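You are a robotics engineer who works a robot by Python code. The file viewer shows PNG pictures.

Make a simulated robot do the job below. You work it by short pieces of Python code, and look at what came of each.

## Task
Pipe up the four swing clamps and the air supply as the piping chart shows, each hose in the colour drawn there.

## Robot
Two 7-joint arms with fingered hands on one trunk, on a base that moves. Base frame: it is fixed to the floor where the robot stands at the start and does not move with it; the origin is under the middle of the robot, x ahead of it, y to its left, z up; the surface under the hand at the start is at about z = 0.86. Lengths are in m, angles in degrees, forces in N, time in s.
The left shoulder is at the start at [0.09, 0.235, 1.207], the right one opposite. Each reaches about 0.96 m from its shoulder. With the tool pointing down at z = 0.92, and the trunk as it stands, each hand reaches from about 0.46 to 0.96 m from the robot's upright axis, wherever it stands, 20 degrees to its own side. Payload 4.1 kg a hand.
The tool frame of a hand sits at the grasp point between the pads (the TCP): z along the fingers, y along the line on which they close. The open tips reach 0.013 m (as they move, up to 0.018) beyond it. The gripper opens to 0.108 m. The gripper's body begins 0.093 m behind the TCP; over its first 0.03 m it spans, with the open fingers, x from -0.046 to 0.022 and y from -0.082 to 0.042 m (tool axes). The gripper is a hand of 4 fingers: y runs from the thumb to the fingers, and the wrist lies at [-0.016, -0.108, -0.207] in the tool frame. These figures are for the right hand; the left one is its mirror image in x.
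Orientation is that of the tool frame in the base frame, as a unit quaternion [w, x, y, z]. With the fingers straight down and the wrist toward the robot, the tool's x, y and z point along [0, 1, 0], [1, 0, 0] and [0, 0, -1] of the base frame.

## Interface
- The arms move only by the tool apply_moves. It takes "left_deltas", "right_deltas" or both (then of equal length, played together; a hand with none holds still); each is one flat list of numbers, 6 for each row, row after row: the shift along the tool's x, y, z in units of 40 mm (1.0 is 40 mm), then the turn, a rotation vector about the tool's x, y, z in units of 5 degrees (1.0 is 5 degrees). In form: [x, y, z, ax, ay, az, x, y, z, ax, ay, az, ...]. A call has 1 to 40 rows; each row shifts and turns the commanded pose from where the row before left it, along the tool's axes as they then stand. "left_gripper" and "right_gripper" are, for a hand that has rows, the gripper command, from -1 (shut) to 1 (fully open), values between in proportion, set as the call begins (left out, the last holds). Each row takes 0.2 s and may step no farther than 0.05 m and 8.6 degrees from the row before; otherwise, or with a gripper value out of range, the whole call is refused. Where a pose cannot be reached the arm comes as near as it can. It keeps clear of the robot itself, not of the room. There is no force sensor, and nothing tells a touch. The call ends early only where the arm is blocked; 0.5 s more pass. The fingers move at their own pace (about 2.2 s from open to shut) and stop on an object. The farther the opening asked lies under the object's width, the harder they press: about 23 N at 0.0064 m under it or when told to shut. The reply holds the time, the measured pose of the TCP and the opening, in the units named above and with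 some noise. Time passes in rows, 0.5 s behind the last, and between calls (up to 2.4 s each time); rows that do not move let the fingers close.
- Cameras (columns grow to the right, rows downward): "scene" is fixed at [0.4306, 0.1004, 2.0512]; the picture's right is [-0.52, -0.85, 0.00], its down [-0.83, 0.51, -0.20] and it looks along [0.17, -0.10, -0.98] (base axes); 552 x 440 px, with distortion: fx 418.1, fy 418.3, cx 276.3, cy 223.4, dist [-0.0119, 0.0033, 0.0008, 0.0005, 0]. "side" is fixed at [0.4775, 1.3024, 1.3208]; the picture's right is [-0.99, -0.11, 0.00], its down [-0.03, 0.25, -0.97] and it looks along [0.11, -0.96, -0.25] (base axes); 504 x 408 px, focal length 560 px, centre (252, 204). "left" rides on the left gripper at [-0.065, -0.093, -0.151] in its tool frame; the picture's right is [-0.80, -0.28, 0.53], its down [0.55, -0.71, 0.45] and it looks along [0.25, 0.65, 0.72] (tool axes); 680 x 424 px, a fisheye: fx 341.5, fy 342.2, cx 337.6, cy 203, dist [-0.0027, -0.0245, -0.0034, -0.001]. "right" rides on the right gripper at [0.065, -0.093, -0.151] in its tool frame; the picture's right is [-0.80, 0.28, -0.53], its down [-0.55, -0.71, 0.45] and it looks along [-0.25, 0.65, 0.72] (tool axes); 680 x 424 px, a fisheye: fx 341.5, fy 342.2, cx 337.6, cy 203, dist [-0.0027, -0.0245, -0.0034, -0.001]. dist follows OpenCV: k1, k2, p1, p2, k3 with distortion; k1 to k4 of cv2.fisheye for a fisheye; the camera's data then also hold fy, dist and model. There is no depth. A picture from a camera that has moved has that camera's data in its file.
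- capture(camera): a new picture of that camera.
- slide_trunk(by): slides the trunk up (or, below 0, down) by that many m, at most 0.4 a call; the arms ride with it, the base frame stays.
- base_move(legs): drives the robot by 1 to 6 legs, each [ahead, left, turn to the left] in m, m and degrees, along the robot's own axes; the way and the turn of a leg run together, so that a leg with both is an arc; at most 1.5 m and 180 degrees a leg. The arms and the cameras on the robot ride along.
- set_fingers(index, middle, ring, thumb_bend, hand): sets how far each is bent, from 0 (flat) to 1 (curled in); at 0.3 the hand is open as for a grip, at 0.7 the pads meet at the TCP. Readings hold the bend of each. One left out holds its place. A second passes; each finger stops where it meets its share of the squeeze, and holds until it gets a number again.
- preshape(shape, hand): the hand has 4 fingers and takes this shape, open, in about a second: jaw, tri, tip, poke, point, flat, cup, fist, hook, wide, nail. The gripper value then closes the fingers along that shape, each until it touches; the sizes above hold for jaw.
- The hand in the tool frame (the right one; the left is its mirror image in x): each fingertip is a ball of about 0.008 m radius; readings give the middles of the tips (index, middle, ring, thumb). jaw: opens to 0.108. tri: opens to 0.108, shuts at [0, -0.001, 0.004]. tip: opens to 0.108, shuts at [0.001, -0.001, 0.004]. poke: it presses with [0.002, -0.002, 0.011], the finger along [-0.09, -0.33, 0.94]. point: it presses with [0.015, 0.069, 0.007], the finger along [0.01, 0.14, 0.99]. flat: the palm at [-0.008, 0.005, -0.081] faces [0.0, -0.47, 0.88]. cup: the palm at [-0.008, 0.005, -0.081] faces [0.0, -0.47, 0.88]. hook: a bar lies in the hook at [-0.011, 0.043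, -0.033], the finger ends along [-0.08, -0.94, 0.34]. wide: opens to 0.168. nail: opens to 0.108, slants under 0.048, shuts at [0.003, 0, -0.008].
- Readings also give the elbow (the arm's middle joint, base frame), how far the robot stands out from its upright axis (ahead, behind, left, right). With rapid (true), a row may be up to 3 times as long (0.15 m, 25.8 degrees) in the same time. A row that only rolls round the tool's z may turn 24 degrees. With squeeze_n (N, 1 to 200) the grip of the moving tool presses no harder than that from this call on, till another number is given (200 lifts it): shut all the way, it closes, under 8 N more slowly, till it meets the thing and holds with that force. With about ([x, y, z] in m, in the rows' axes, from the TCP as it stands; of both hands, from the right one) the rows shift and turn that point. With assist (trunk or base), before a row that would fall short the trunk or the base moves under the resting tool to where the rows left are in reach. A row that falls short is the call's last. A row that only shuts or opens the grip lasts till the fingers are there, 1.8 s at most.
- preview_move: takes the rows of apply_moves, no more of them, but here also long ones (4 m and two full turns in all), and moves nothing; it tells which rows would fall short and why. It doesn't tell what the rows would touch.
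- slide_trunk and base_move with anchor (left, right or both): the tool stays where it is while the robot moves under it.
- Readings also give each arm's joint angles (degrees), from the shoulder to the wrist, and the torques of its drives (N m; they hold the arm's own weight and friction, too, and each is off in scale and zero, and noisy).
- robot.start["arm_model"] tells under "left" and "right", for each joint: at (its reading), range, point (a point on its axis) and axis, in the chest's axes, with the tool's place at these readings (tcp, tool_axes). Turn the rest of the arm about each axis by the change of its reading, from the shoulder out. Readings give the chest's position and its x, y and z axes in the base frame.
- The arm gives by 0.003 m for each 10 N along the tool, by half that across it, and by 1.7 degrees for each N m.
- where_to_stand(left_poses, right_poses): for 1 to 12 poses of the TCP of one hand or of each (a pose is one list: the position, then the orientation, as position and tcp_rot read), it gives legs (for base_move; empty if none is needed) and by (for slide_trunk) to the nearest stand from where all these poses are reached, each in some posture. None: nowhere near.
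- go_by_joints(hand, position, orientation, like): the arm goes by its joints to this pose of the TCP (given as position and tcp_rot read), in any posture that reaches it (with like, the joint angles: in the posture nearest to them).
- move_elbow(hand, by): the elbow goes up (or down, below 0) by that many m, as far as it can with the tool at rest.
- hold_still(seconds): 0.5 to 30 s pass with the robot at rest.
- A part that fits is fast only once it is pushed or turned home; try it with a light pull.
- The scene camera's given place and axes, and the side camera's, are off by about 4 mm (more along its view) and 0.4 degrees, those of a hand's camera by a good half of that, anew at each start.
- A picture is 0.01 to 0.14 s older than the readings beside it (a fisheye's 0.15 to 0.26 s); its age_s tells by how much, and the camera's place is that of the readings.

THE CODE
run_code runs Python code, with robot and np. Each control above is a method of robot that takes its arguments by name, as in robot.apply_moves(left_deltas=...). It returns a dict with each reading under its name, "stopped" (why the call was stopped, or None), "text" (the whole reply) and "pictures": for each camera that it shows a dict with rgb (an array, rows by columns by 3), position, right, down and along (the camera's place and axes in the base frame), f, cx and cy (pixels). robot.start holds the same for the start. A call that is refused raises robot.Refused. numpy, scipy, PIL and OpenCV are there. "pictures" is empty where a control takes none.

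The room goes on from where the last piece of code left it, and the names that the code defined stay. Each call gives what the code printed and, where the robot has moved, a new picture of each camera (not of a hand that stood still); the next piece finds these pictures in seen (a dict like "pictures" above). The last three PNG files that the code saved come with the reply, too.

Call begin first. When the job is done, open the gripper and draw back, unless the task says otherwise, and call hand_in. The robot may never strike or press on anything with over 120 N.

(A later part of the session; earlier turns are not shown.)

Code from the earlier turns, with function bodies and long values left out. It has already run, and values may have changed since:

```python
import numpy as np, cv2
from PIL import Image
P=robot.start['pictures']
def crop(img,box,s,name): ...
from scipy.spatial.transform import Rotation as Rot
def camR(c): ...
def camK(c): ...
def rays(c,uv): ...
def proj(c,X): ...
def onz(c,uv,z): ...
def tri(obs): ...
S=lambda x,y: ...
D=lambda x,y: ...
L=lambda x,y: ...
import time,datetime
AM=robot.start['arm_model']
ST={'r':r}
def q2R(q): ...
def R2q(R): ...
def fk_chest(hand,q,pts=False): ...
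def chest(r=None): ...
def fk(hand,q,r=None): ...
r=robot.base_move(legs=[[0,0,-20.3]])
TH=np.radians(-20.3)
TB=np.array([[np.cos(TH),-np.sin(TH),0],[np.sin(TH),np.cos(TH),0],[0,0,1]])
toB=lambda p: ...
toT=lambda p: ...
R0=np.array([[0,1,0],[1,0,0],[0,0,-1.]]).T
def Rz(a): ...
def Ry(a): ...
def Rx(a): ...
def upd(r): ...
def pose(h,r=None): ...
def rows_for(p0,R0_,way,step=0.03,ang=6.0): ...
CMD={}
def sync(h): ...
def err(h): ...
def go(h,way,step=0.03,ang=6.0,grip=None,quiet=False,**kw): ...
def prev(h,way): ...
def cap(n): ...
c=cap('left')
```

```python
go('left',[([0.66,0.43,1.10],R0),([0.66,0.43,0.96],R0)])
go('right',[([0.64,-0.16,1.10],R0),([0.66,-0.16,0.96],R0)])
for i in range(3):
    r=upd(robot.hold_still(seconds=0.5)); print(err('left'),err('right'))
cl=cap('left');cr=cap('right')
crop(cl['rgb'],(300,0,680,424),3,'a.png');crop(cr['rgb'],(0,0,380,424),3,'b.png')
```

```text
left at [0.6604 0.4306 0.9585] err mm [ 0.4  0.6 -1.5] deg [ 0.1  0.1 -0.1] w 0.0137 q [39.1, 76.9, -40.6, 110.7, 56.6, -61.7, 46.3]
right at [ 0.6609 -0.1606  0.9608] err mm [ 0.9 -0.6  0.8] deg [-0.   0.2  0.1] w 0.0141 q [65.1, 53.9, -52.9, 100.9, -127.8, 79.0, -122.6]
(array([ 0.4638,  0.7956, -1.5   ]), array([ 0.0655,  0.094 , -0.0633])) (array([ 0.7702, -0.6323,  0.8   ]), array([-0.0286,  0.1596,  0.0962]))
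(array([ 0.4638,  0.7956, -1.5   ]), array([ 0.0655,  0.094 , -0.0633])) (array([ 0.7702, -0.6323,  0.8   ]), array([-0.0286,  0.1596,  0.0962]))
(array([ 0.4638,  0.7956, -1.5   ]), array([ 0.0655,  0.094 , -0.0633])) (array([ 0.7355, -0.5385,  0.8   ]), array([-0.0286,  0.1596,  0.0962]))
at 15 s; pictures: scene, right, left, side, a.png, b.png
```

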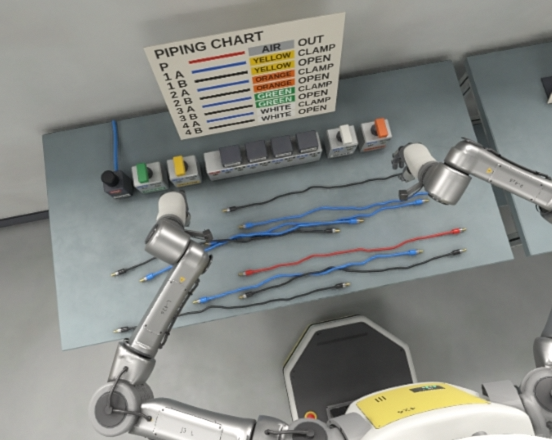

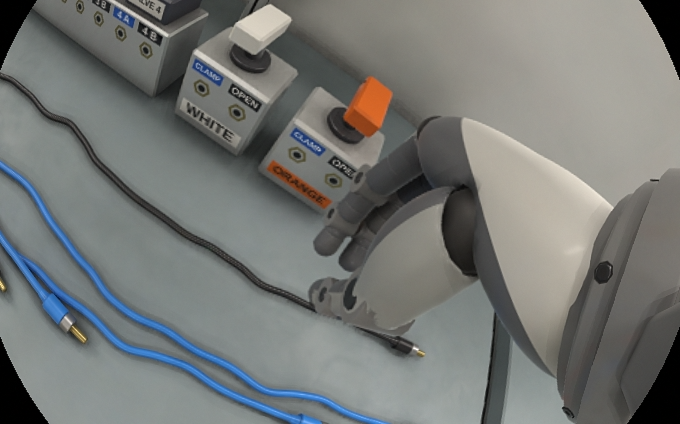

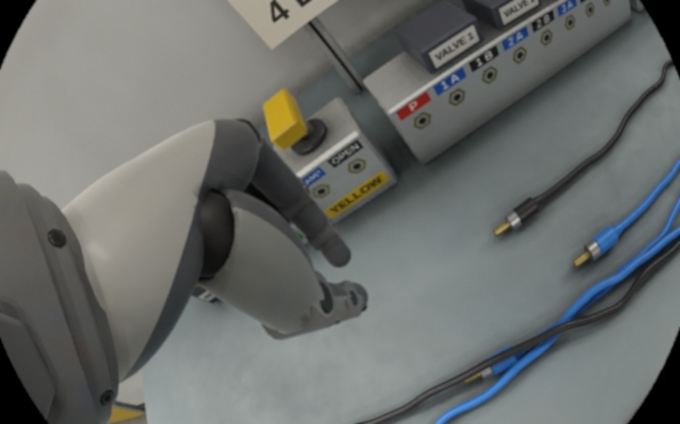

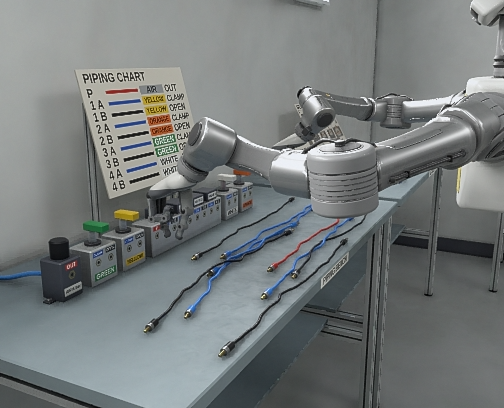

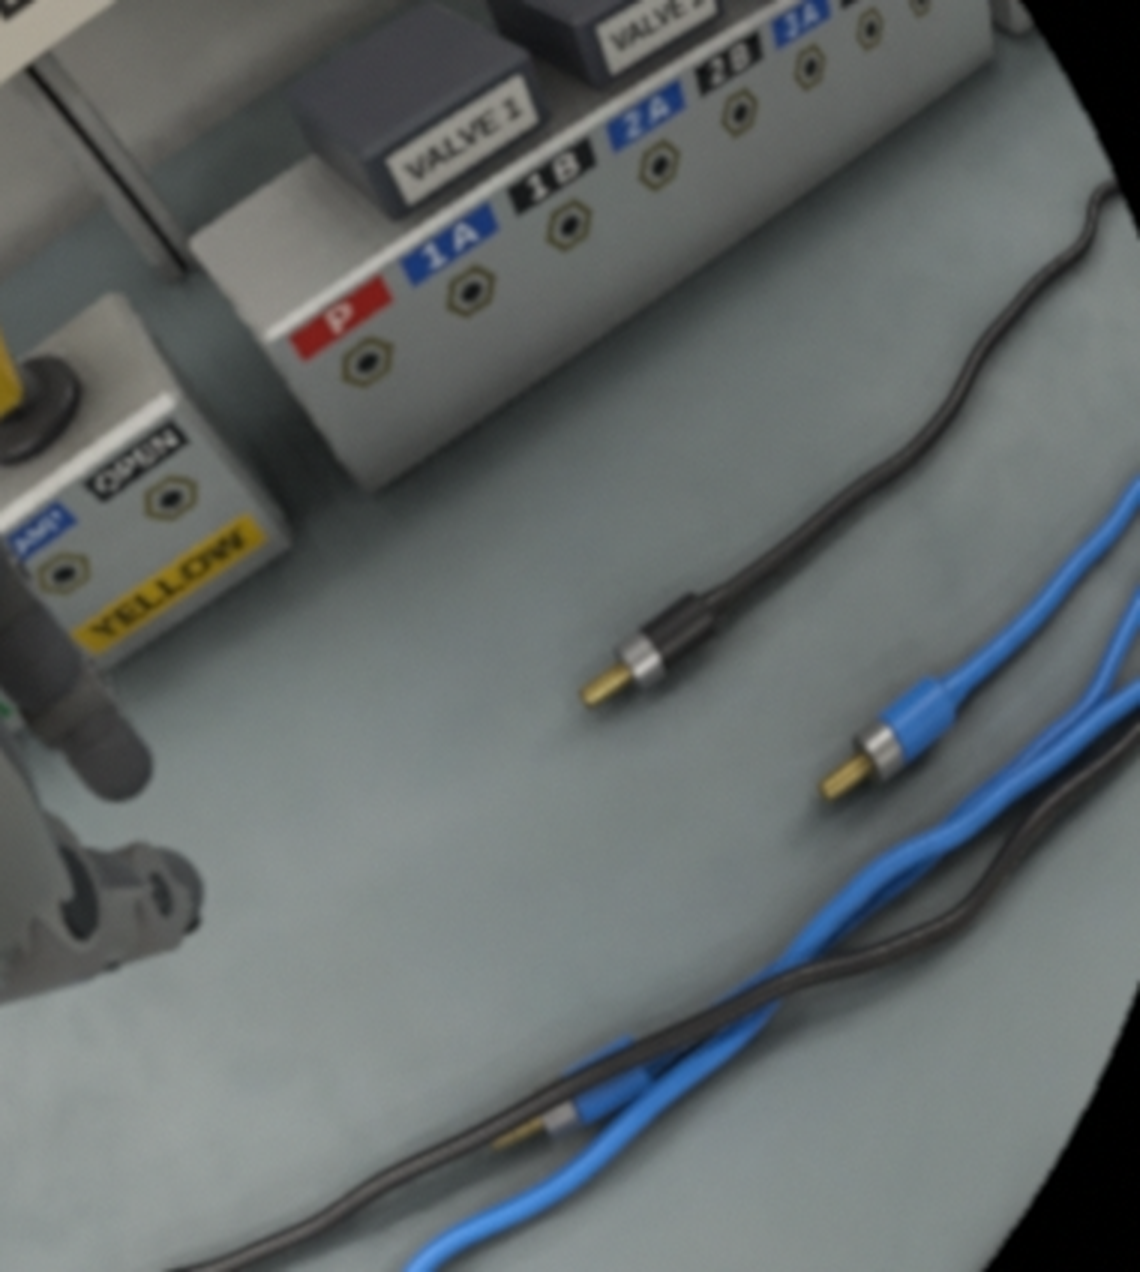

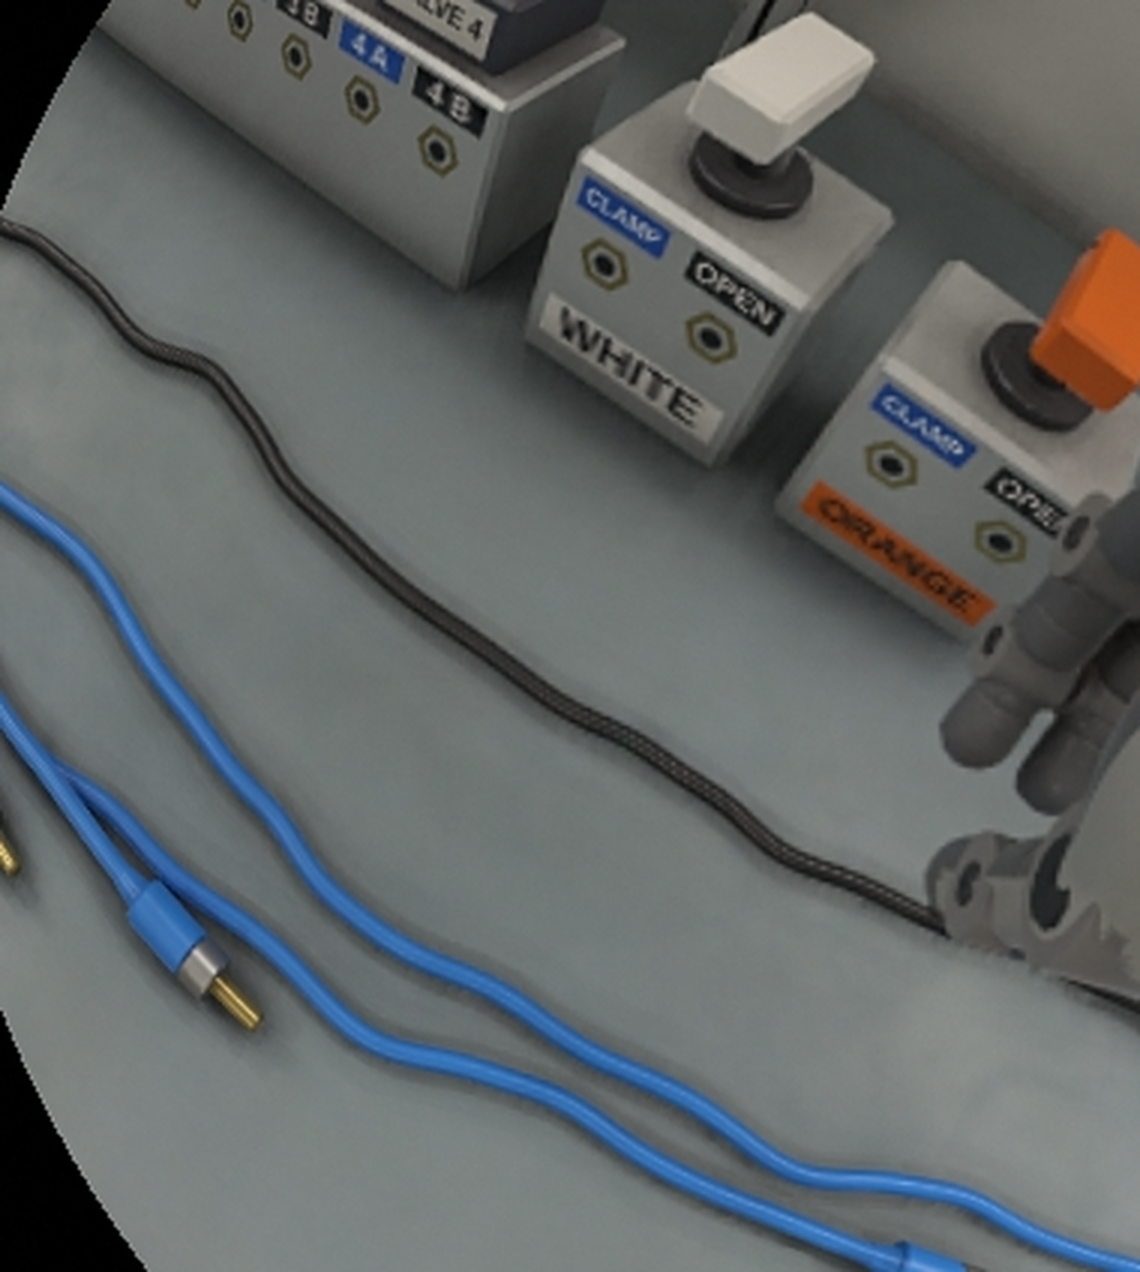

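```python
def T_(c):
    c=dict(c)
    for k in('position','right','down','along'): c[k]=toT(c[k])
    return c
sc,sd,lf=T_(P['scene']),T_(P['side']),T_(P['left'])
for n,s,d in [('chartTL',(341,144),(262,68)),('chartTR',(946,35),(630,62)),('chartBL',(452,419),(385,521)),('greenarm',(336,512),(335,604)),('yellowarm',(447,492),(443,564)),('knob',(238,530),(206,664))]:
    print(n,tri([(sc,S(*s)),(sd,D(*d))]))
A=lambda x,y:((x+.5)/3+300-.5,(y+.5)/3-.5)
B=lambda x,y:((x+.5)/3-.5,(y+.5)/3-.5)
pts=onz(cr,[B(258,1022),B(215,983),B(192,960),B(143,893)],0.8665);print(pts,np.linalg.norm(np.diff(pts,axis=0),axis=1))
for a,b in [((128,910),(160,880)),((197,993),(224,962)),((232,1009),(245,995)),((555,1110),(565,1093))]:
    q=rays(cr,[B(*a),B(*b)]);dist=np.linalg.norm(onz(cr,[B(*a)],0.8665)[0]-cr['position']);print('dia',np.linalg.norm(q[0]-q[1])*dist)
pts=onz(cl,[A(826,793),A(866,762),A(892,737),A(945,690)],0.8665);print(pts,np.linalg.norm(np.diff(pts,axis=0),axis=1))
# IK
from scipy.optimize import least_squares
def ik(h,p,R,q0,w=0.002):
    lo,hi=np.array(AM[h]['range']).T
    q=np.clip(np.array(q0,float),lo+1,hi-1)
    for it in range(60):
        T,TR,Ps,As=fk_chest(h,q,True)
        e=np.r_[p-T,0.3*Rot.from_matrix(R@TR.T).as_rotvec()]
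        if np.linalg.norm(e)<2e-4: return q,Ps
        J=np.vstack([np.cross(As,T-Ps).T,0.3*As.T])
        dq=np.degrees(J.T@np.linalg.solve(J@J.T+1e-4*np.eye(6),e))
        dq*=min(1,15/np.abs(dq).max()); q=np.clip(q+dq,lo,hi)
    return None,None
def Rplug(h,yaw,al,opt=1):
    # plug axis heading yaw (0=+u), hand leaning back over the hose by al
    sx=(1 if h=='right' else -1)*(1 if opt==1 else -1)
    x=np.array([sx,0,0.]);z=np.array([0,0,-1.]);y=np.cross(z,x)
    return Rz(yaw)@Ry(-al)@np.array([x,y,z]).T
print(Rplug('right',0,30))
rng=np.random.default_rng(0)
def best(h,p,R,zc=1.193,n=14):
    lo,hi=np.array(AM[h]['range']).T; out=[]
    for i in range(n):
        q0=np.array(AM[h]['at'])+rng.normal(0,40,7) if i else AM[h]['at']
        q,Ps=ik(h,np.array(p)-[0.005,0,zc],R,q0)
        if q is not None: out.append((np.min(np.minimum(q-lo,hi-q)),q,Ps[3]+[0,0,zc]))
    out.sort(key=lambda a:-a[0]); return out
for opt in(1,2):
  for al in (0,30):
    for v in(-0.45,-0.3,-0.15,0,0.15):
        o=best('right',[0.745,v,0.905],Rplug('right',0,al,opt),n=8)
        print(opt,al,v,[ (round(a[0]),np.round(a[1]),a[2].round(2)) for a in o[:1]])
```

```text
chartTL (array([0.9317, 0.4082, 1.2943]), [array([-1. , -0.9]), array([1. , 0.6])])
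chartTR (array([ 0.9331, -0.0137,  1.2926]), [array([-0.4, -0.6]), array([0.4, 0.2])])
chartBL (array([0.854 , 0.4093, 1.0041]), [array([-0.6, -0.6]), array([0.8, 0.4])])
greenarm (array([0.7947, 0.5265, 0.9861]), [array([-0.4, -0.3]), array([0.6, 0.2])])
yellowarm (array([0.7938, 0.4266, 0.9865]), [array([-0.4, -0.4]), array([0.6, 0.3])])
knob (array([0.8024, 0.6205, 0.9738]), [array([-1.1, -1. ]), array([1.8, 0.8])])
[[ 0.5665 -0.0557  0.8665]
 [ 0.5675 -0.0423  0.8665]
 [ 0.5683 -0.0347  0.8665]
 [ 0.5731 -0.0157  0.8665]] [0.0134 0.0076 0.0196]
dia 0.012086939423426018
dia 0.010877966966248808
dia 0.005027303584230034
dia 0.00490676875357966
[[0.6138 0.3064 0.8665]
 [0.6136 0.2935 0.8665]
 [0.6143 0.2842 0.8665]
 [0.6145 0.265  0.8665]] [0.0128 0.0093 0.0192]
[[ 0.866  0.     0.5  ]
 [ 0.    -1.     0.   ]
 [ 0.5    0.    -0.866]]
1 0 -0.45 [(25, array([  77.,   51.,  -81.,   48., -118.,   90.,  -75.]), array([ 0.42, -0.43,  1.2 ]))]
1 0 -0.3 [(31, array([  94.,   37., -115.,   50.,  -89.,   84.,  -60.]), array([ 0.46, -0.33,  1.26]))]
1 0 -0.15 [(7, array([  80.,   21.,  -66.,   42., -131.,  108.,  -60.]), array([ 0.47, -0.25,  1.16]))]
1 0 0 []
1 0 0.15 []
1 30 -0.45 [(34, array([  78.,   63.,  -91.,   78., -130.,   73.,  -35.]), array([ 0.37, -0.49,  1.23]))]
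1 30 -0.3 [(28, array([  81.,   50.,  -88.,   80., -130.,   87.,  -25.]), array([ 0.42, -0.42,  1.21]))]
1 30 -0.15 [(26, array([  90.,   31.,  -98.,   71., -119.,   89.,  -16.]), array([ 0.47, -0.29,  1.23]))]
1 30 0 [(22, array([  92.,   10.,  -94.,   50., -118.,   93.,  -19.]), array([ 0.46, -0.15,  1.2 ]))]
1 30 0.15 []
2 0 -0.45 []
2 0 -0.3 [(19, array([  63.,   34.,  -15.,   24., -106.,   96.,   81.]), array([ 0.43, -0.38,  1.1 ]))]
2 0 -0.15 [(1, array([ 102.,   25., -146.,   43., -157.,  -62., -101.]), array([ 0.47, -0.25,  1.28]))]
2 0 0 []
2 0 0.15 []
2 30 -0.45 [(6, array([  94.,   56., -141.,   51., -157.,  -55., -144.]), array([ 0.4 , -0.45,  1.28]))]
2 30 -0.3 []
2 30 -0.15 [(0, array([ 105.,   43., -130.,   80., -164.,  -17., -127.]), array([ 0.43, -0.35,  1.33]))]
2 30 0 [(35, array([  90.,   38., -112.,   74.,  -33.,   13.,   92.]), array([ 0.46, -0.34,  1.24]))]
2 30 0.15 [(36, array([  68.,   13.,  -50.,   53., -111.,   49.,  121.]), array([ 0.45, -0.22,  1.07]))]
at 15 s; pictures: none, as the robot has not moved
```

```python
def rect(c,o,ex,ey,w,h,res):
    # o centre, ex right, ey down, size in m
    nx,ny=int(round(w/res)),int(round(h/res))
    gx,gy=np.meshgrid((np.arange(nx)-(nx-1)/2)*res,(np.arange(ny)-(ny-1)/2)*res)
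    X=np.asarray(o)+gx[...,None]*np.asarray(ex)+gy[...,None]*np.asarray(ey)
    uv=proj(c,X.reshape(-1,3)).reshape(ny,nx,2).astype(np.float32)
    return cv2.remap(c['rgb'],uv[...,0],uv[...,1],cv2.INTER_CUBIC)
def onplane(c,uv,ax,val):
    d=rays(c,uv); t=(val-c['position'][ax])/d[:,ax]; return c['position']+d*t[:,None]
print(onplane(cr,[B(437,151),B(362,99),B(605,265),B(711,338),B(891,464),B(1000,542)],0,0.775))
print(onplane(cl,[A(367,362),A(470,292),A(569,225),A(659,165),A(171,499),A(64,574)],0,0.775))
a=rect(cr,[0.775,-0.03,0.905],[0,-1,0],[0,0,-1],0.32,0.1,0.00025)
b=rect(cl,[0.775,0.32,0.905],[0,-1,0],[0,0,-1],0.32,0.1,0.00025)
Image.fromarray(np.vstack([a,b])).save('a.png')
```

```text
[[ 0.775   0.0509  0.908 ]
 [ 0.775   0.0868  0.9087]
 [ 0.775  -0.0171  0.908 ]
 [ 0.775  -0.0554  0.9079]
 [ 0.775  -0.1179  0.9077]
 [ 0.775  -0.1566  0.9073]]
[[0.775  0.3403 0.9041]
 [0.775  0.3035 0.9038]
 [0.775  0.266  0.9037]
 [0.775  0.2289 0.9036]
 [0.775  0.4093 0.904 ]
 [0.775  0.4484 0.9043]]
at 15 s; pictures: a.png
```

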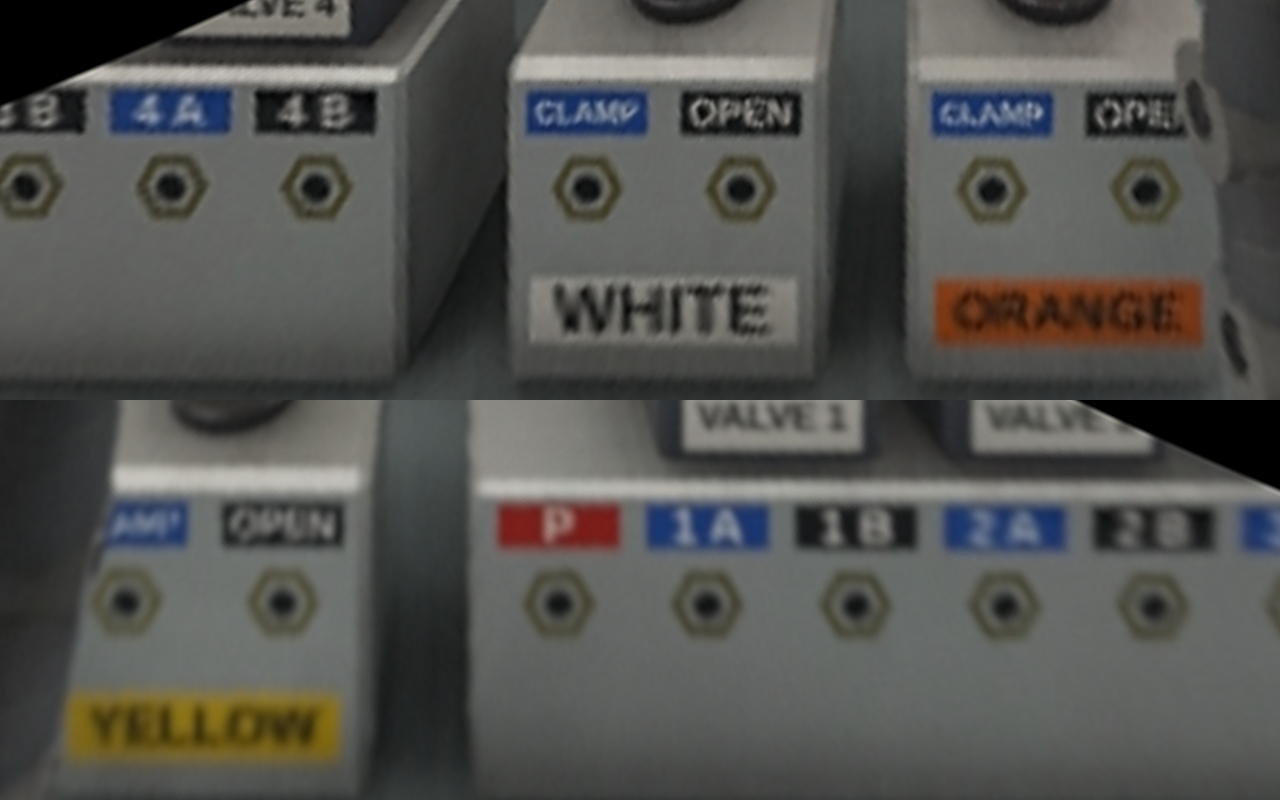

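```python
CAL=[cl,cr]
cl['tool']=pose('left');cr['tool']=pose('right')
def shot(n):
    c=cap(n)
    if n in('left','right'): c['tool']=pose(n)
    return c
def rel(c):
    p,R=c['tool']; return R.T@(c['position']-p), R.T@camR(c)
print(rel(cl),rel(cr))
go('left',[([0.60,0.48,1.05],R0)])
RP=[([0.64,-0.05,0.96],90,0),([0.66,0.06,0.95],90,0),([0.60,0.03,1.0],100,15),([0.66,-0.02,0.95],60,20),([0.68,-0.06,0.95],30,30),([0.70,-0.05,0.95],0,30),([0.69,-0.14,0.945],0,40),([0.68,-0.2,0.96],20,25),([0.66,-0.22,0.95],65,0)]
for p,y,a in RP:
    w=[(p,Rplug('right',y,a))]
    t=prev('right',w)
    if not t.startswith('every'): print(p,t);continue
    go('right',w); upd(robot.hold_still(seconds=0.5)); CAL.append(shot('right'))
ims=[c['rgb'] for c in CAL[2:]]
while len(ims)%3: ims.append(ims[0]*0)
Image.fromarray(np.vstack([np.hstack(ims[i:i+3]) for i in range(0,len(ims),3)])).save('a.png')
```

```text
(array([-0.0641, -0.0945, -0.1526]), array([[-0.7987,  0.5477,  0.249 ],
       [-0.2831, -0.7073,  0.6478],
       [ 0.531 ,  0.447 ,  0.7199]])) (array([ 0.0633, -0.0901, -0.1523]), array([[-0.7976, -0.5494, -0.2488],
       [ 0.2832, -0.7054,  0.6498],
       [-0.5325,  0.4478,  0.7182]]))
left at [0.5989 0.4802 1.0474] err mm [-1.1  0.2 -2.6] deg [ 0.1  0.1 -0.1] w 0.0137 q [35.1, 94.1, -32.2, 117.6, 72.3, -58.8, 42.2]
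right at [ 0.6425 -0.0487  0.9605] err mm [2.5 1.3 0.5] deg [-0.1  0.1  0.1] w 0.0141 q [69.9, 40.0, -55.7, 100.3, -133.6, 88.0, -112.9]
right at [0.6612 0.0588 0.9485] err mm [ 1.2 -1.2 -1.5] deg [-0.2  0.1  0.1] w 0.0141 q [75.5, 25.0, -58.6, 85.9, -137.3, 88.0, -111.3]
right at [0.6006 0.0274 1.0012] err mm [ 0.6 -2.6  1.2] deg [-0.2 -0.2 -0. ] w 0.0141 q [68.1, 38.0, -49.4, 104.5, -127.1, 79.6, -113.0]
right at [ 0.6626 -0.0207  0.9491] err mm [ 2.6 -0.7 -0.9] deg [ 0.1 -0.1 -0. ] w 0.0141 q [63.7, 33.9, -50.4, 101.3, -146.8, 94.2, -79.5]
right at [ 0.6817 -0.0597  0.9516] err mm [1.7 0.3 1.6] deg [ 0.3 -0.3 -0. ] w 0.0141 q [75.9, 36.6, -67.9, 99.2, -142.9, 100.2, -38.6]
right at [ 0.7005 -0.0496  0.9499] err mm [ 0.5  0.4 -0.1] deg [ 0.1 -0.  -0.2] w 0.0141 q [88.5, 24.1, -81.5, 75.0, -125.8, 107.4, -14.9]
right at [ 0.6926 -0.1392  0.9458] err mm [2.6 0.8 0.8] deg [ 0.1 -0.   0.1] w 0.0141 q [90.5, 36.1, -92.7, 91.9, -128.0, 100.9, -0.8]
right at [ 0.6821 -0.2016  0.9617] err mm [ 2.1 -1.6  1.7] deg [ 0.3 -0.2  0.1] w 0.0141 q [92.8, 52.1, -94.0, 99.6, -122.9, 85.8, -29.5]
right at [ 0.6591 -0.2198  0.9497] err mm [-0.9  0.2 -0.3] deg [-0.1 -0.2 -0. ] w 0.0141 q [96.4, 58.6, -100.5, 99.8, -117.0, 67.2, -84.0]
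at 35 s; pictures: scene, right, left, side
```

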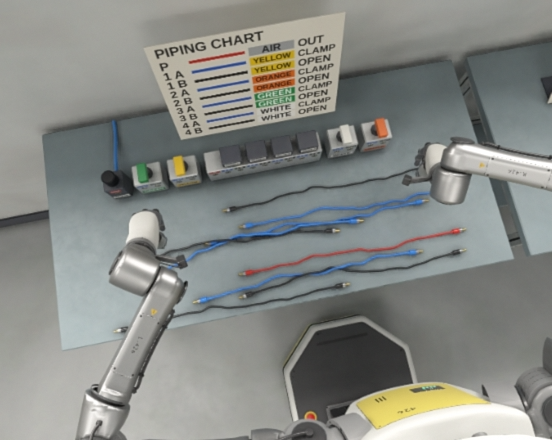

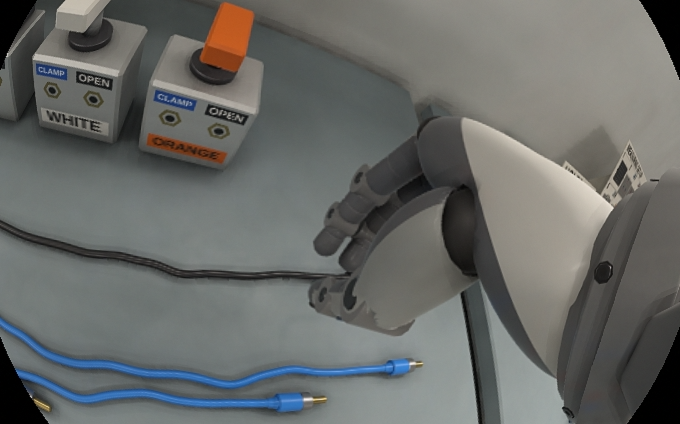

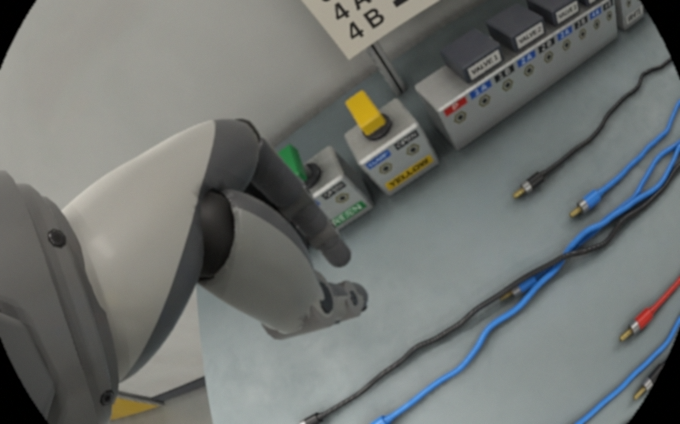

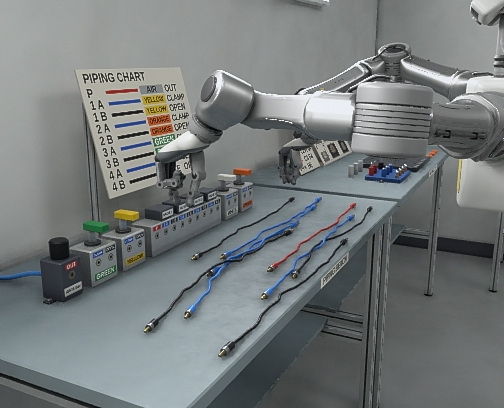

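```python
rr=[rel(c) for c in CAL[2:]]
print(np.array([a[0] for a in rr])); print(np.mean([a[0] for a in rr],0)); print(np.mean([a[1] for a in rr],0))
for c,(p,y,a) in zip(CAL[2:],RP):
    R=Rplug('right',y,a); print(R.T@(c['position']-p), np.degrees(Rot.from_matrix((R.T@camR(c))@rr[0][1].T).as_rotvec()).round(2))
go('right',[([0.58,-0.3,1.05],R0)])
LP=[([0.64,0.56,0.96],-90,0),([0.66,0.66,0.96],-90,0),([0.62,0.36,1.0],-100,15),([0.66,0.22,0.95],-80,0),([0.66,0.06,0.95],-90,0),([0.66,0.12,0.95],-60,20),([0.68,0.14,0.95],-30,30),([0.70,0.10,0.95],0,30),([0.69,0.26,0.945],0,40),([0.68,0.42,0.96],-20,25),([0.66,0.46,0.95],-65,0)]
n0=len(CAL)
for p,y,a in LP:
    w=[(p,Rplug('left',y,a))]
    t=prev('left',w)
    if not t.startswith('every'): print(p,t);continue
    go('left',w); upd(robot.hold_still(seconds=0.5)); c=shot('left'); c['cmd']=CMD['left']; CAL.append(c)
    R=Rplug('left',y,a); print(R.T@(c['position']-p))
ims=[c['rgb'] for c in CAL[2:]]
while len(ims)%4: ims.append(ims[0]*0)
Image.fromarray(np.vstack([np.hstack(ims[i:i+4]) for i in range(0,len(ims),4)])).resize((1360,212*len(ims)//4)).save('cal.png')
```

```text
[[ 0.0645 -0.0943 -0.153 ]
 [ 0.0646 -0.093  -0.1511]
 [ 0.0645 -0.093  -0.1524]
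 [ 0.0651 -0.0938 -0.1515]
 [ 0.0644 -0.0923 -0.1524]
 [ 0.0651 -0.0931 -0.1529]
 [ 0.0648 -0.0922 -0.1531]
 [ 0.0653 -0.0925 -0.1514]
 [ 0.0638 -0.0901 -0.1524]]
[ 0.0647 -0.0927 -0.1522]
[[-0.7977 -0.5491 -0.2492]
 [ 0.2831 -0.706   0.6492]
 [-0.5324  0.4474  0.7186]]
[ 0.0656 -0.0918 -0.1535] [ 0.07 -0.09 -0.1 ]
[ 0.0633 -0.0917 -0.1495] [ 0.06  0.05 -0.12]
[ 0.0629 -0.0928 -0.1539] [-0.17 -0.18  0.04]
[ 0.0652 -0.092  -0.1503] [-0.16  0.06 -0.18]
[ 0.0654 -0.0918 -0.1534] [ 0.06  0.34 -0.  ]
[ 0.066  -0.0941 -0.1534] [-0.09 -0.   -0.05]
[ 0.067  -0.0926 -0.1524] [-0.03  0.1  -0.05]
[ 0.0667 -0.0899 -0.1529] [0.04 0.23 0.04]
[ 0.0635 -0.0913 -0.1519] [-0.18  0.17  0.11]
right at [ 0.5822 -0.2999  1.0519] err mm [2.2 0.1 1.9] deg [ 0.1 -0.1 -0.2] w 0.0141 q [102.8, 85.9, -100.0, 113.9, -103.9, 53.4, -122.9]
left at [0.6421 0.5605 0.9603] err mm [2.1 0.5 0.3] deg [ 0.   0.  -0.1] w 0.0137 q [32.4, 85.7, -36.8, 99.5, 71.5, -50.2, 27.7]
[-0.0644 -0.0924 -0.1527]
left at [0.6592 0.6596 0.9579] err mm [-0.8 -0.4 -2.1] deg [ 0.   0.  -0.1] w 0.0137 q [36.9, 81.7, -35.6, 78.3, 84.1, -51.7, 4.3]
[-0.0665 -0.0937 -0.1504]
left at [0.6238 0.3596 0.9976] err mm [ 3.8 -0.4 -2.4] deg [ 0.1 -0.1  0.1] w 0.0137 q [36.9, 80.6, -34.9, 117.0, 75.1, -53.9, 41.0]
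[-0.0669 -0.0904 -0.1487]
left at [0.6622 0.2171 0.9468] err mm [ 2.2 -2.9 -3.2] deg [-0.1 -0.1 -0. ] w 0.0137 q [52.5, 53.7, -54.2, 117.7, 37.6, -88.3, 77.6]
[-0.0687 -0.0912 -0.1481]
left at [0.6606 0.0618 0.9474] err mm [ 0.6  1.8 -2.6] deg [-0.1  0.1  0.1] w 0.0137 q [60.7, 36.9, -60.1, 112.6, 35.5, -92.5, 77.7]
[-0.064  -0.0928 -0.1499]
left at [0.6609 0.1201 0.9477] err mm [ 0.9  0.1 -2.3] deg [-0.5  0.2  0.2] w 0.0137 q [47.9, 39.6, -50.6, 118.9, 24.5, -96.4, 104.8]
[-0.0652 -0.0931 -0.1501]
left at [0.6808 0.1407 0.9484] err mm [ 0.8  0.7 -1.6] deg [-0.3 -0.   0.2] w 0.0137 q [46.4, 32.0, -50.3, 113.7, 10.9, -110.1, 128.2]
[-0.0646 -0.0927 -0.1516]
left at [0.6998 0.0999 0.9496] err mm [-0.2 -0.1 -0.4] deg [-0.2 -0.1  0.3] w 0.0137 q [44.1, -8.5, -20.9, 81.8, -38.6, -116.0, 114.9]
[-0.0642 -0.094  -0.1516]
left at [0.6893 0.2595 0.9443] err mm [-0.7 -0.5 -0.7] deg [-0.2  0.1 -0.1] w 0.0137 q [31.6, 7.4, -18.2, 100.9, -33.3, -106.9, 112.2]
[-0.0639 -0.0949 -0.1518]
left at [0.681  0.4173 0.9586] err mm [ 1.  -2.7 -1.4] deg [-0.  -0.1 -0.1] w 0.0137 q [30.0, 25.8, -3.1, 106.5, -4.1, -104.2, 82.6]
[-0.0663 -0.0963 -0.1511]
left at [0.6598 0.4601 0.9503] err mm [-0.2  0.1  0.3] deg [-0.3 -0.1  0.1] w 0.0137 q [28.4, 42.3, -5.2, 106.0, 24.4, -97.5, 41.6]
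[-0.0638 -0.0954 -0.151 ]
at 64 s; pictures: scene, right, left, side, cal.png
```

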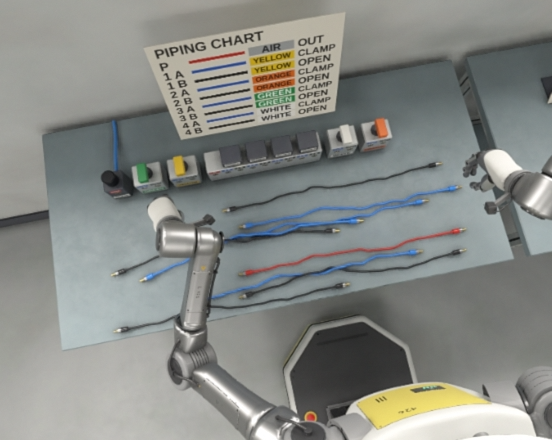

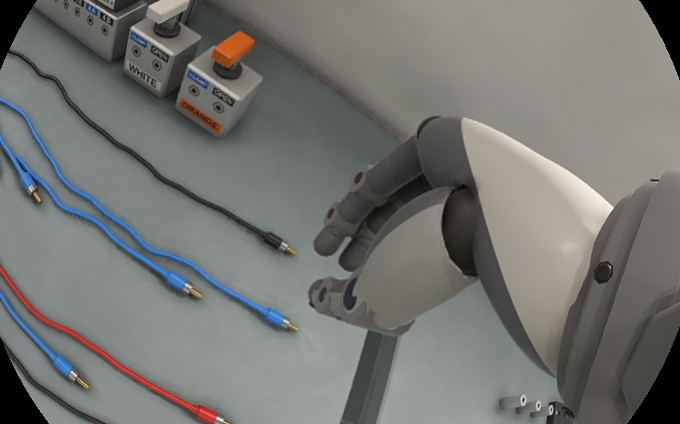

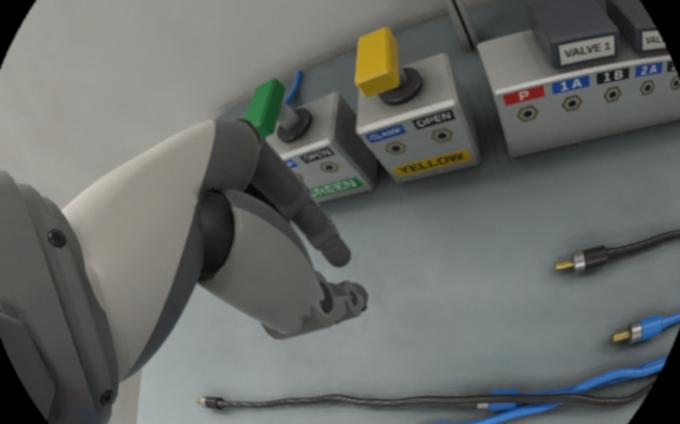

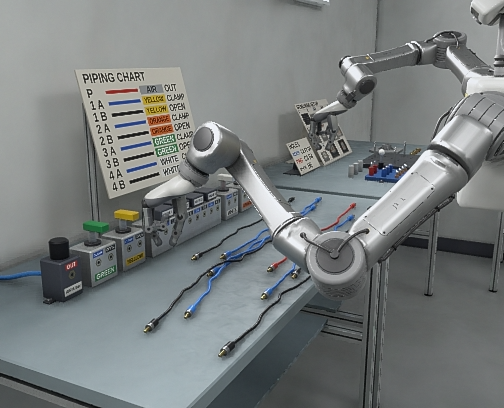

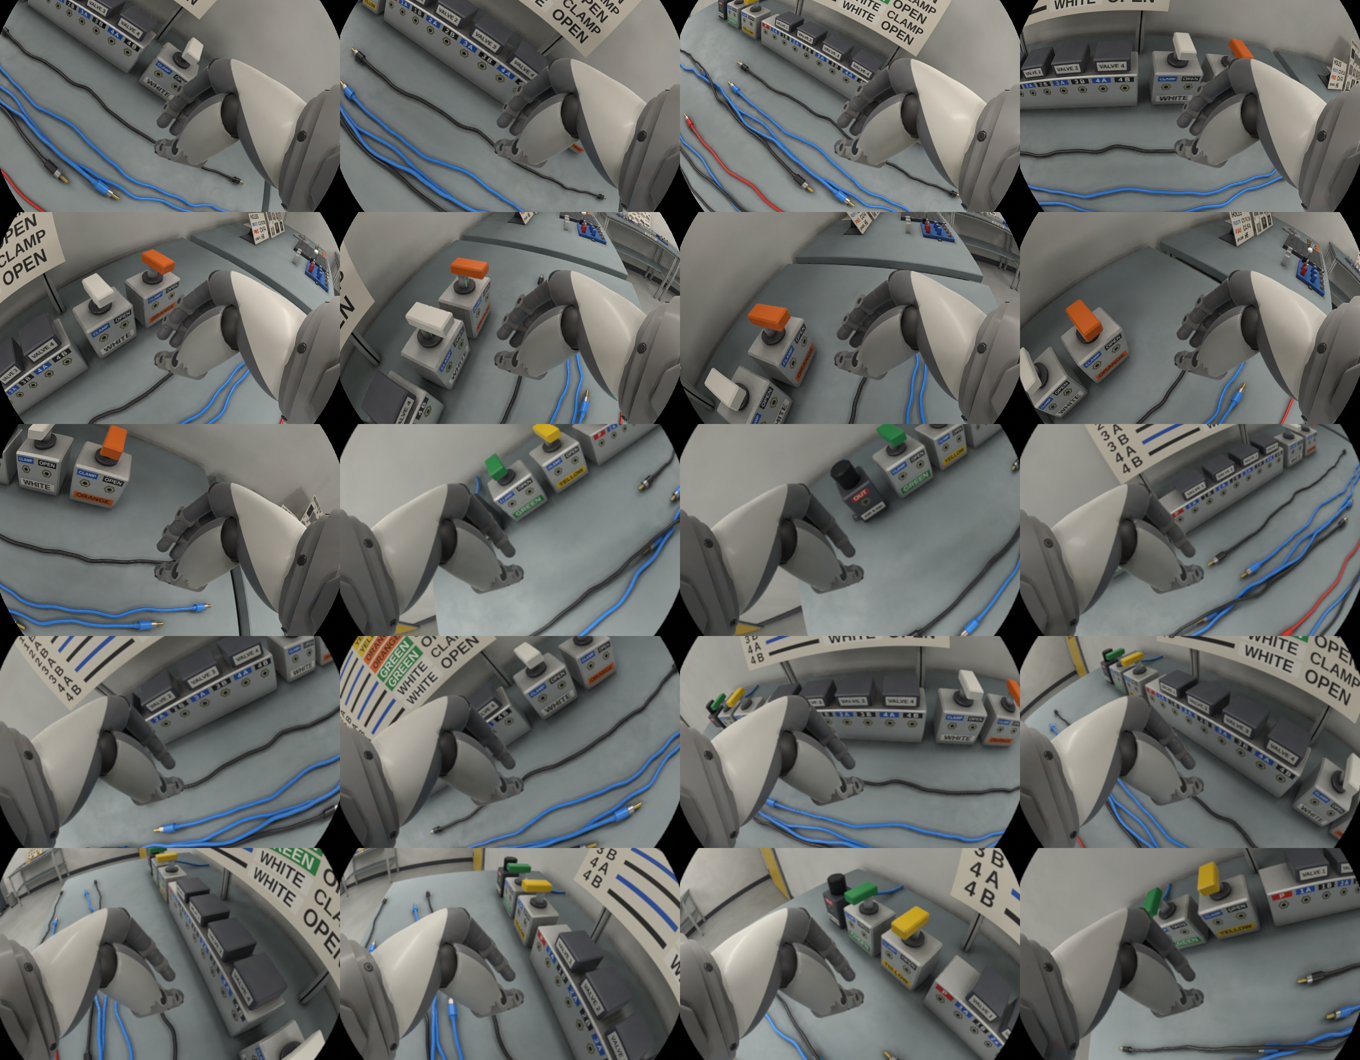

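```python
print(toT(ST['r']['left_elbow']),toT(ST['r']['right_elbow']))
r=upd(robot.move_elbow(hand='left',by=0.25)); print(toT(r['left_elbow']),r['left_joint angles'],err('left'))
NAMES=['AIR','GC','GO','YC','YO','P','1A','1B','2A','2B','3A','3B','4A','4B','WC','WO','OC','OO']
PV=[0.6225,0.548,0.5095,0.4484,0.410,0.341,0.3045,0.268,0.2315,0.195,0.159,0.1228,0.0868,0.0505,-0.0171,-0.0554,-0.1179,-0.1566]
PORT={n:np.array([0.775,v,0.906]) for n,v in zip(NAMES,PV)}
RES=0.00025
def port_template():
    n=int(0.022/RES)|1; g=(np.arange(n)-(n-1)/2)*RES; X,Y=np.meshgrid(g,g); r=np.hypot(X,Y)
    hexr=np.max([np.abs(X*np.cos(a)+Y*np.sin(a)) for a in np.radians([30,90,150])],0)
    t=np.full((n,n),1.0); t[hexr<0.0078]=0.5; t[r<0.0058]=0.95; t[r<0.0036]=0.12
    return cv2.GaussianBlur(t.astype(np.float32),(0,0),2.5)
TPL=port_template()
def find_port(c,X,search=0.008):
    w=0.022+2*search
    im=rect(c,X,[0,-1,0],[0,0,-1],w+RES,w+RES,RES).astype(np.float32)
    g=im[...,2]*0.6+im[...,1]*0.4
    m=cv2.matchTemplate(g,TPL,cv2.TM_CCOEFF_NORMED)
    iy,ix=np.unravel_index(m.argmax(),m.shape)
    if min(iy,ix)==0 or iy==m.shape[0]-1 or ix==m.shape[1]-1: return None,0
    dx=0.5*(m[iy,ix-1]-m[iy,ix+1])/(m[iy,ix-1]-2*m[iy,ix]+m[iy,ix+1]); dy=0.5*(m[iy-1,ix]-m[iy+1,ix])/(m[iy-1,ix]-2*m[iy,ix]+m[iy+1,ix])
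    Y=X+np.array([0,-(ix+dx-(m.shape[1]-1)/2)*RES,-(iy+dy-(m.shape[0]-1)/2)*RES])
    return Y,float(m.max())
OBS=[]
for i,c in enumerate(CAL):
    s=''
    for n in NAMES:
        uv=proj(c,PORT[n])[0]; d=PORT[n]-c['position']
        if not(8<uv[0]<672 and 8<uv[1]<416) or np.linalg.norm(d)>0.4 or d[0]/np.linalg.norm(d)<0.3: continue
        Y,q=find_port(c,PORT[n])
        if q>0.7: OBS.append((i,n,proj(c,Y)[0],q)); s+=' %s(%.1f,%.1f|%.2f)'%(n,*(1000*(Y-PORT[n])[1:]),q)
    print(i,c['name'],s)
```

```text
[0.2733 0.4765 0.9665] [ 0.2519 -0.5533  1.3535]
[0.2518 0.5846 1.2176] [58.2, 82.8, -72.0, 111.0, 48.0, -61.6, 82.5] (array([0.0694, 0.3974, 0.2   ]), array([-0.2991, -0.1248,  0.082 ]))
0 left  YC(-0.1,-1.7|0.83) YO(-0.7,-1.7|0.95) P(-0.7,-2.1|0.95) 1A(-1.3,-2.3|0.95) 1B(-2.0,-2.5|0.95) 2A(-2.7,-2.6|0.95) 2B(-3.4,-2.8|0.94) 3A(-4.7,-3.0|0.92) 3B(-5.5,-4.3|0.74)
1 right  3B(0.6,2.3|0.96) 4A(0.3,2.2|0.97) 4B(0.4,2.0|0.97) WC(0.3,1.8|0.98) WO(0.2,1.6|0.97) OC(-0.1,1.3|0.98) OO(0.0,1.2|0.97)
2 right  2A(0.9,1.2|0.96) 2B(1.1,1.3|0.97) 3A(0.7,1.1|0.97) 3B(0.4,1.0|0.98) 4A(-0.1,1.0|0.98) 4B(-0.3,0.8|0.97) WC(-0.8,0.6|0.98)
3 right  1A(1.9,-0.6|0.97) 1B(1.8,-0.7|0.97) 2A(1.7,-0.9|0.97) 2B(1.5,-1.1|0.97) 3A(0.8,-1.3|0.98) 3B(0.3,-1.5|0.98) 4A(-0.5,-1.7|0.97)
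4 right  3A(-0.1,1.9|0.96) 3B(-0.3,1.7|0.96) 4A(-0.8,1.5|0.96)
5 right  2A(1.8,-1.0|0.96) 2B(1.7,-1.0|0.97) 3A(1.1,-1.1|0.97) 3B(0.5,-1.1|0.97) 4A(-0.3,-1.2|0.98) 4B(-0.7,-1.3|0.97) WC(-1.8,-1.4|0.98) WO(-2.5,-1.6|0.97)
6 right  3A(1.5,-3.2|0.95) 3B(0.6,-3.3|0.96) 4A(-0.6,-3.3|0.96) 4B(-1.5,-3.5|0.96) WC(-3.2,-3.6|0.97) WO(-4.4,-3.7|0.96) OC(-6.4,-3.9|0.94) OO(-7.4,-4.0|0.94)
7 right 
8 right  WO(-3.3,-7.4|0.94)
9 right  WC(0.6,-6.4|0.94) WO(-0.5,-6.6|0.93) OC(-2.8,-7.1|0.94) OO(-4.0,-7.3|0.93)
10 right  WC(-0.5,0.9|0.97) WO(-0.9,0.6|0.97) OC(-1.7,0.2|0.97) OO(-1.9,-0.0|0.97)
11 left  GC(-2.4,-1.4|0.95) GO(-2.9,-1.7|0.95) YC(-5.3,-2.0|0.95) YO(-5.9,-2.2|0.95) P(-5.9,-2.4|0.94) 1A(-6.5,-2.7|0.92)
12 left  GC(-5.5,-1.5|0.96) GO(-6.0,-1.6|0.96)
13 left  P(-3.6,-1.4|0.90) 1A(-3.8,-1.5|0.92) 1B(-4.2,-1.6|0.91) 2A(-4.6,-1.7|0.91) 2B(-5.0,-1.7|0.90)
14 left  2A(3.9,-3.2|0.94) 2B(3.1,-3.3|0.96) 3A(1.9,-3.4|0.95) 3B(0.8,-3.6|0.96) 4A(-0.5,-3.6|0.96) 4B(-1.6,-3.7|0.96) WC(-3.5,-4.0|0.95) WO(-4.7,-4.1|0.93)
15 left  4B(2.5,-2.8|0.95) WC(0.9,-3.0|0.96) WO(-0.1,-3.1|0.95) OC(-1.9,-3.3|0.96) OO(-2.7,-3.4|0.95)
16 left  3A(4.4,-3.6|0.94) 3B(3.3,-3.7|0.94) 4A(1.9,-3.8|0.95) 4B(0.8,-4.1|0.95) WC(-1.4,-4.5|0.95) WO(-2.8,-4.8|0.95) OC(-5.2,-5.2|0.93) OO(-6.5,-5.4|0.91)
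17 left  2B(7.5,-7.6|0.91) 3A(5.7,-7.8|0.93) 3B(4.0,-7.9|0.93)
18 left 
19 left 
20 left 
21 left  GO(3.5,-4.9|0.92) YC(0.1,-5.2|0.94) YO(-1.1,-5.3|0.95) P(-1.9,-5.4|0.96) 1A(-3.1,-5.7|0.95) 1B(-4.2,-5.8|0.96) 2A(-5.5,-6.0|0.95)
at 66 s; pictures: scene, side
```

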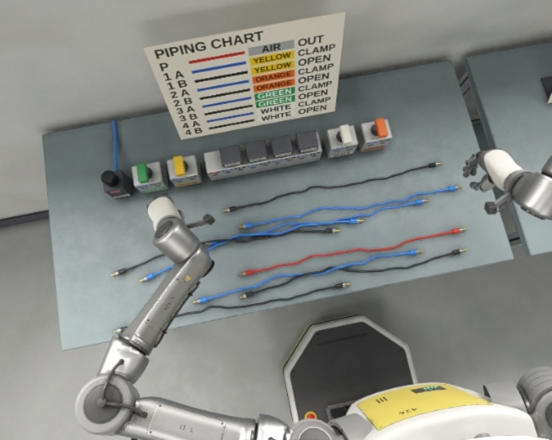

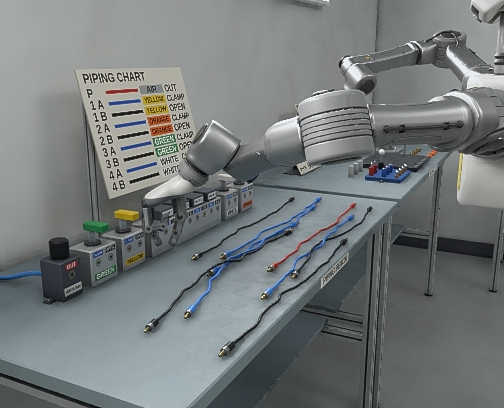

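```python
def corr(c,x):
    c2=dict(c); Rc=camR(c); c2['position']=c['position']+Rc@x[:3]; R=Rc@Rot.from_rotvec(x[3:6]).as_matrix()
    c2['right'],c2['down'],c2['along']=R.T; return c2
def unpack(x):
    he={'left':x[0:6],'right':x[6:12]}; u0,sl,z0=x[12:15]; vs=x[15:33]
    PT={n:np.array([u0+sl*(v-0.2),v,z0]) for n,v in zip(NAMES,vs)}
    return he,PT,x[33:].reshape(-1,6)
def resid(x,OBS,sp,sr):
    he,PT,pv=unpack(x); out=[]
    cs=[corr(corr(c,he[c['name']]),pv[i]) for i,c in enumerate(CAL)]
    for i,n,uv,q in OBS: out+=list((proj(cs[i],PT[n])[0]-uv)/0.15)
    out+=list((pv/([sp]*3+[sr]*3)).ravel())
    out+=list(x[:12]/np.array(([0.003]*3+[0.006]*3)*2)); out+=list((x[15:33]-PV)/0.02)
    return np.array(out)
x0=np.r_[np.zeros(12),0.772,0,0.908,PV,np.zeros(6*len(CAL))]
O2=[o for o in OBS if o[3]>0.88]
sol=least_squares(resid,x0,args=(O2,0.0005,0.0015),x_scale=0.001,loss='soft_l1')
he,PT,pv=unpack(sol.x); print(he,sol.x[12:15])
# redetect
OBS=[]
for i,c in enumerate(CAL):
    c2=corr(c,he[c['name']])
    for n in NAMES:
        uv=proj(c2,PT[n])[0]; d=PT[n]-c2['position']
        if not(8<uv[0]<672 and 8<uv[1]<416) or np.linalg.norm(d)>0.4 or d[0]/np.linalg.norm(d)<0.28: continue
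        Y,q=find_port(c2,PT[n])
        if q>0.88: OBS.append((i,n,proj(c2,Y)[0],q))
sol=least_squares(resid,sol.x,args=(OBS,0.0005,0.0015),x_scale=0.001,loss='soft_l1')
he,PT,pv=unpack(sol.x); print(he,sol.x[12:15]); print({n:round(PT[n][1],4) for n in NAMES})
rs=resid(sol.x,OBS,0.0005,0.0015)[:2*len(OBS)]*0.15; print(len(OBS),rs.std(),np.abs(rs).max())
print(np.c_[pv[:,:3]*1000,np.degrees(pv[:,3:])].round(2))
print(set(o[1] for o in OBS))
```

```text
{'left': array([ 0.0013,  0.    , -0.0007, -0.0005, -0.0001, -0.0031]), 'right': array([-0.0007,  0.0014, -0.0025, -0.0019, -0.0027, -0.0039])} [ 0.7681 -0.0004  0.9096]
{'left': array([ 0.0015,  0.0001, -0.    ,  0.0013, -0.0002, -0.0029]), 'right': array([-0.001 ,  0.0017, -0.0018, -0.0014, -0.0022, -0.0028])} [0.7685 0.0006 0.9093]
{'AIR': np.float64(0.6225), 'GC': np.float64(0.543), 'GO': np.float64(0.5051), 'YC': np.float64(0.4433), 'YO': np.float64(0.4053), 'P': np.float64(0.3384), '1A': np.float64(0.3025), '1B': np.float64(0.2665), '2A': np.float64(0.2305), '2B': np.float64(0.1945), '3A': np.float64(0.1585), '3B': np.float64(0.1224), '4A': np.float64(0.0864), '4B': np.float64(0.0504), 'WC': np.float64(-0.0167), 'WO': np.float64(-0.0548), 'OC': np.float64(-0.1169), 'OO': np.float64(-0.155)}
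128 0.03558499788560563 0.13432887594655085
[[ 1.07 -0.4   0.13  0.03  0.06 -0.02]
 [-0.24  0.36 -0.79 -0.03 -0.04 -0.03]
 [ 0.08 -0.02 -0.1   0.01 -0.01  0.03]
 [ 1.54 -0.27 -0.18  0.06  0.12 -0.03]
 [-0.33  0.04  0.18 -0.02 -0.05 -0.02]
 [ 1.01 -0.21  0.05  0.01  0.05  0.07]
 [ 0.2  -0.06  0.34 -0.02  0.04  0.06]
 [-0.33 -0.05  1.31 -0.01  0.01  0.06]
 [-0.19  0.25  0.29 -0.02 -0.02 -0.01]
 [ 0.1  -0.06 -0.6  -0.   -0.03 -0.02]
 [-0.58  0.12 -0.22  0.02 -0.04 -0.15]
 [ 0.06  0.05  0.07 -0.02  0.01 -0.03]
 [-0.04  0.6  -0.08 -0.03  0.01  0.04]
 [-0.53  0.64  0.02 -0.19 -0.13  0.06]
 [-0.17 -0.09 -0.38  0.06  0.02  0.02]
 [-0.4  -0.02 -0.21  0.01 -0.05  0.02]
 [ 0.24  0.23  0.32 -0.06 -0.   -0.05]
 [ 0.29  0.05 -0.29 -0.02  0.06 -0.  ]
 [ 0.09 -0.78  0.18  0.06  0.   -0.02]
 [-0.19 -0.07 -0.15  0.02 -0.04 -0.02]
 [ 0.03  0.2   1.24 -0.01 -0.01  0.02]
 [-0.   -0.54 -0.16  0.05  0.02 -0.03]]
{'4B', 'P', 'YO', '2A', '3A', '4A', 'OC', 'WC', '1B', 'WO', 'GC', '2B', 'GO', '1A', 'OO', '3B', 'YC'}
at 66 s; pictures: none, as the robot has not moved
```

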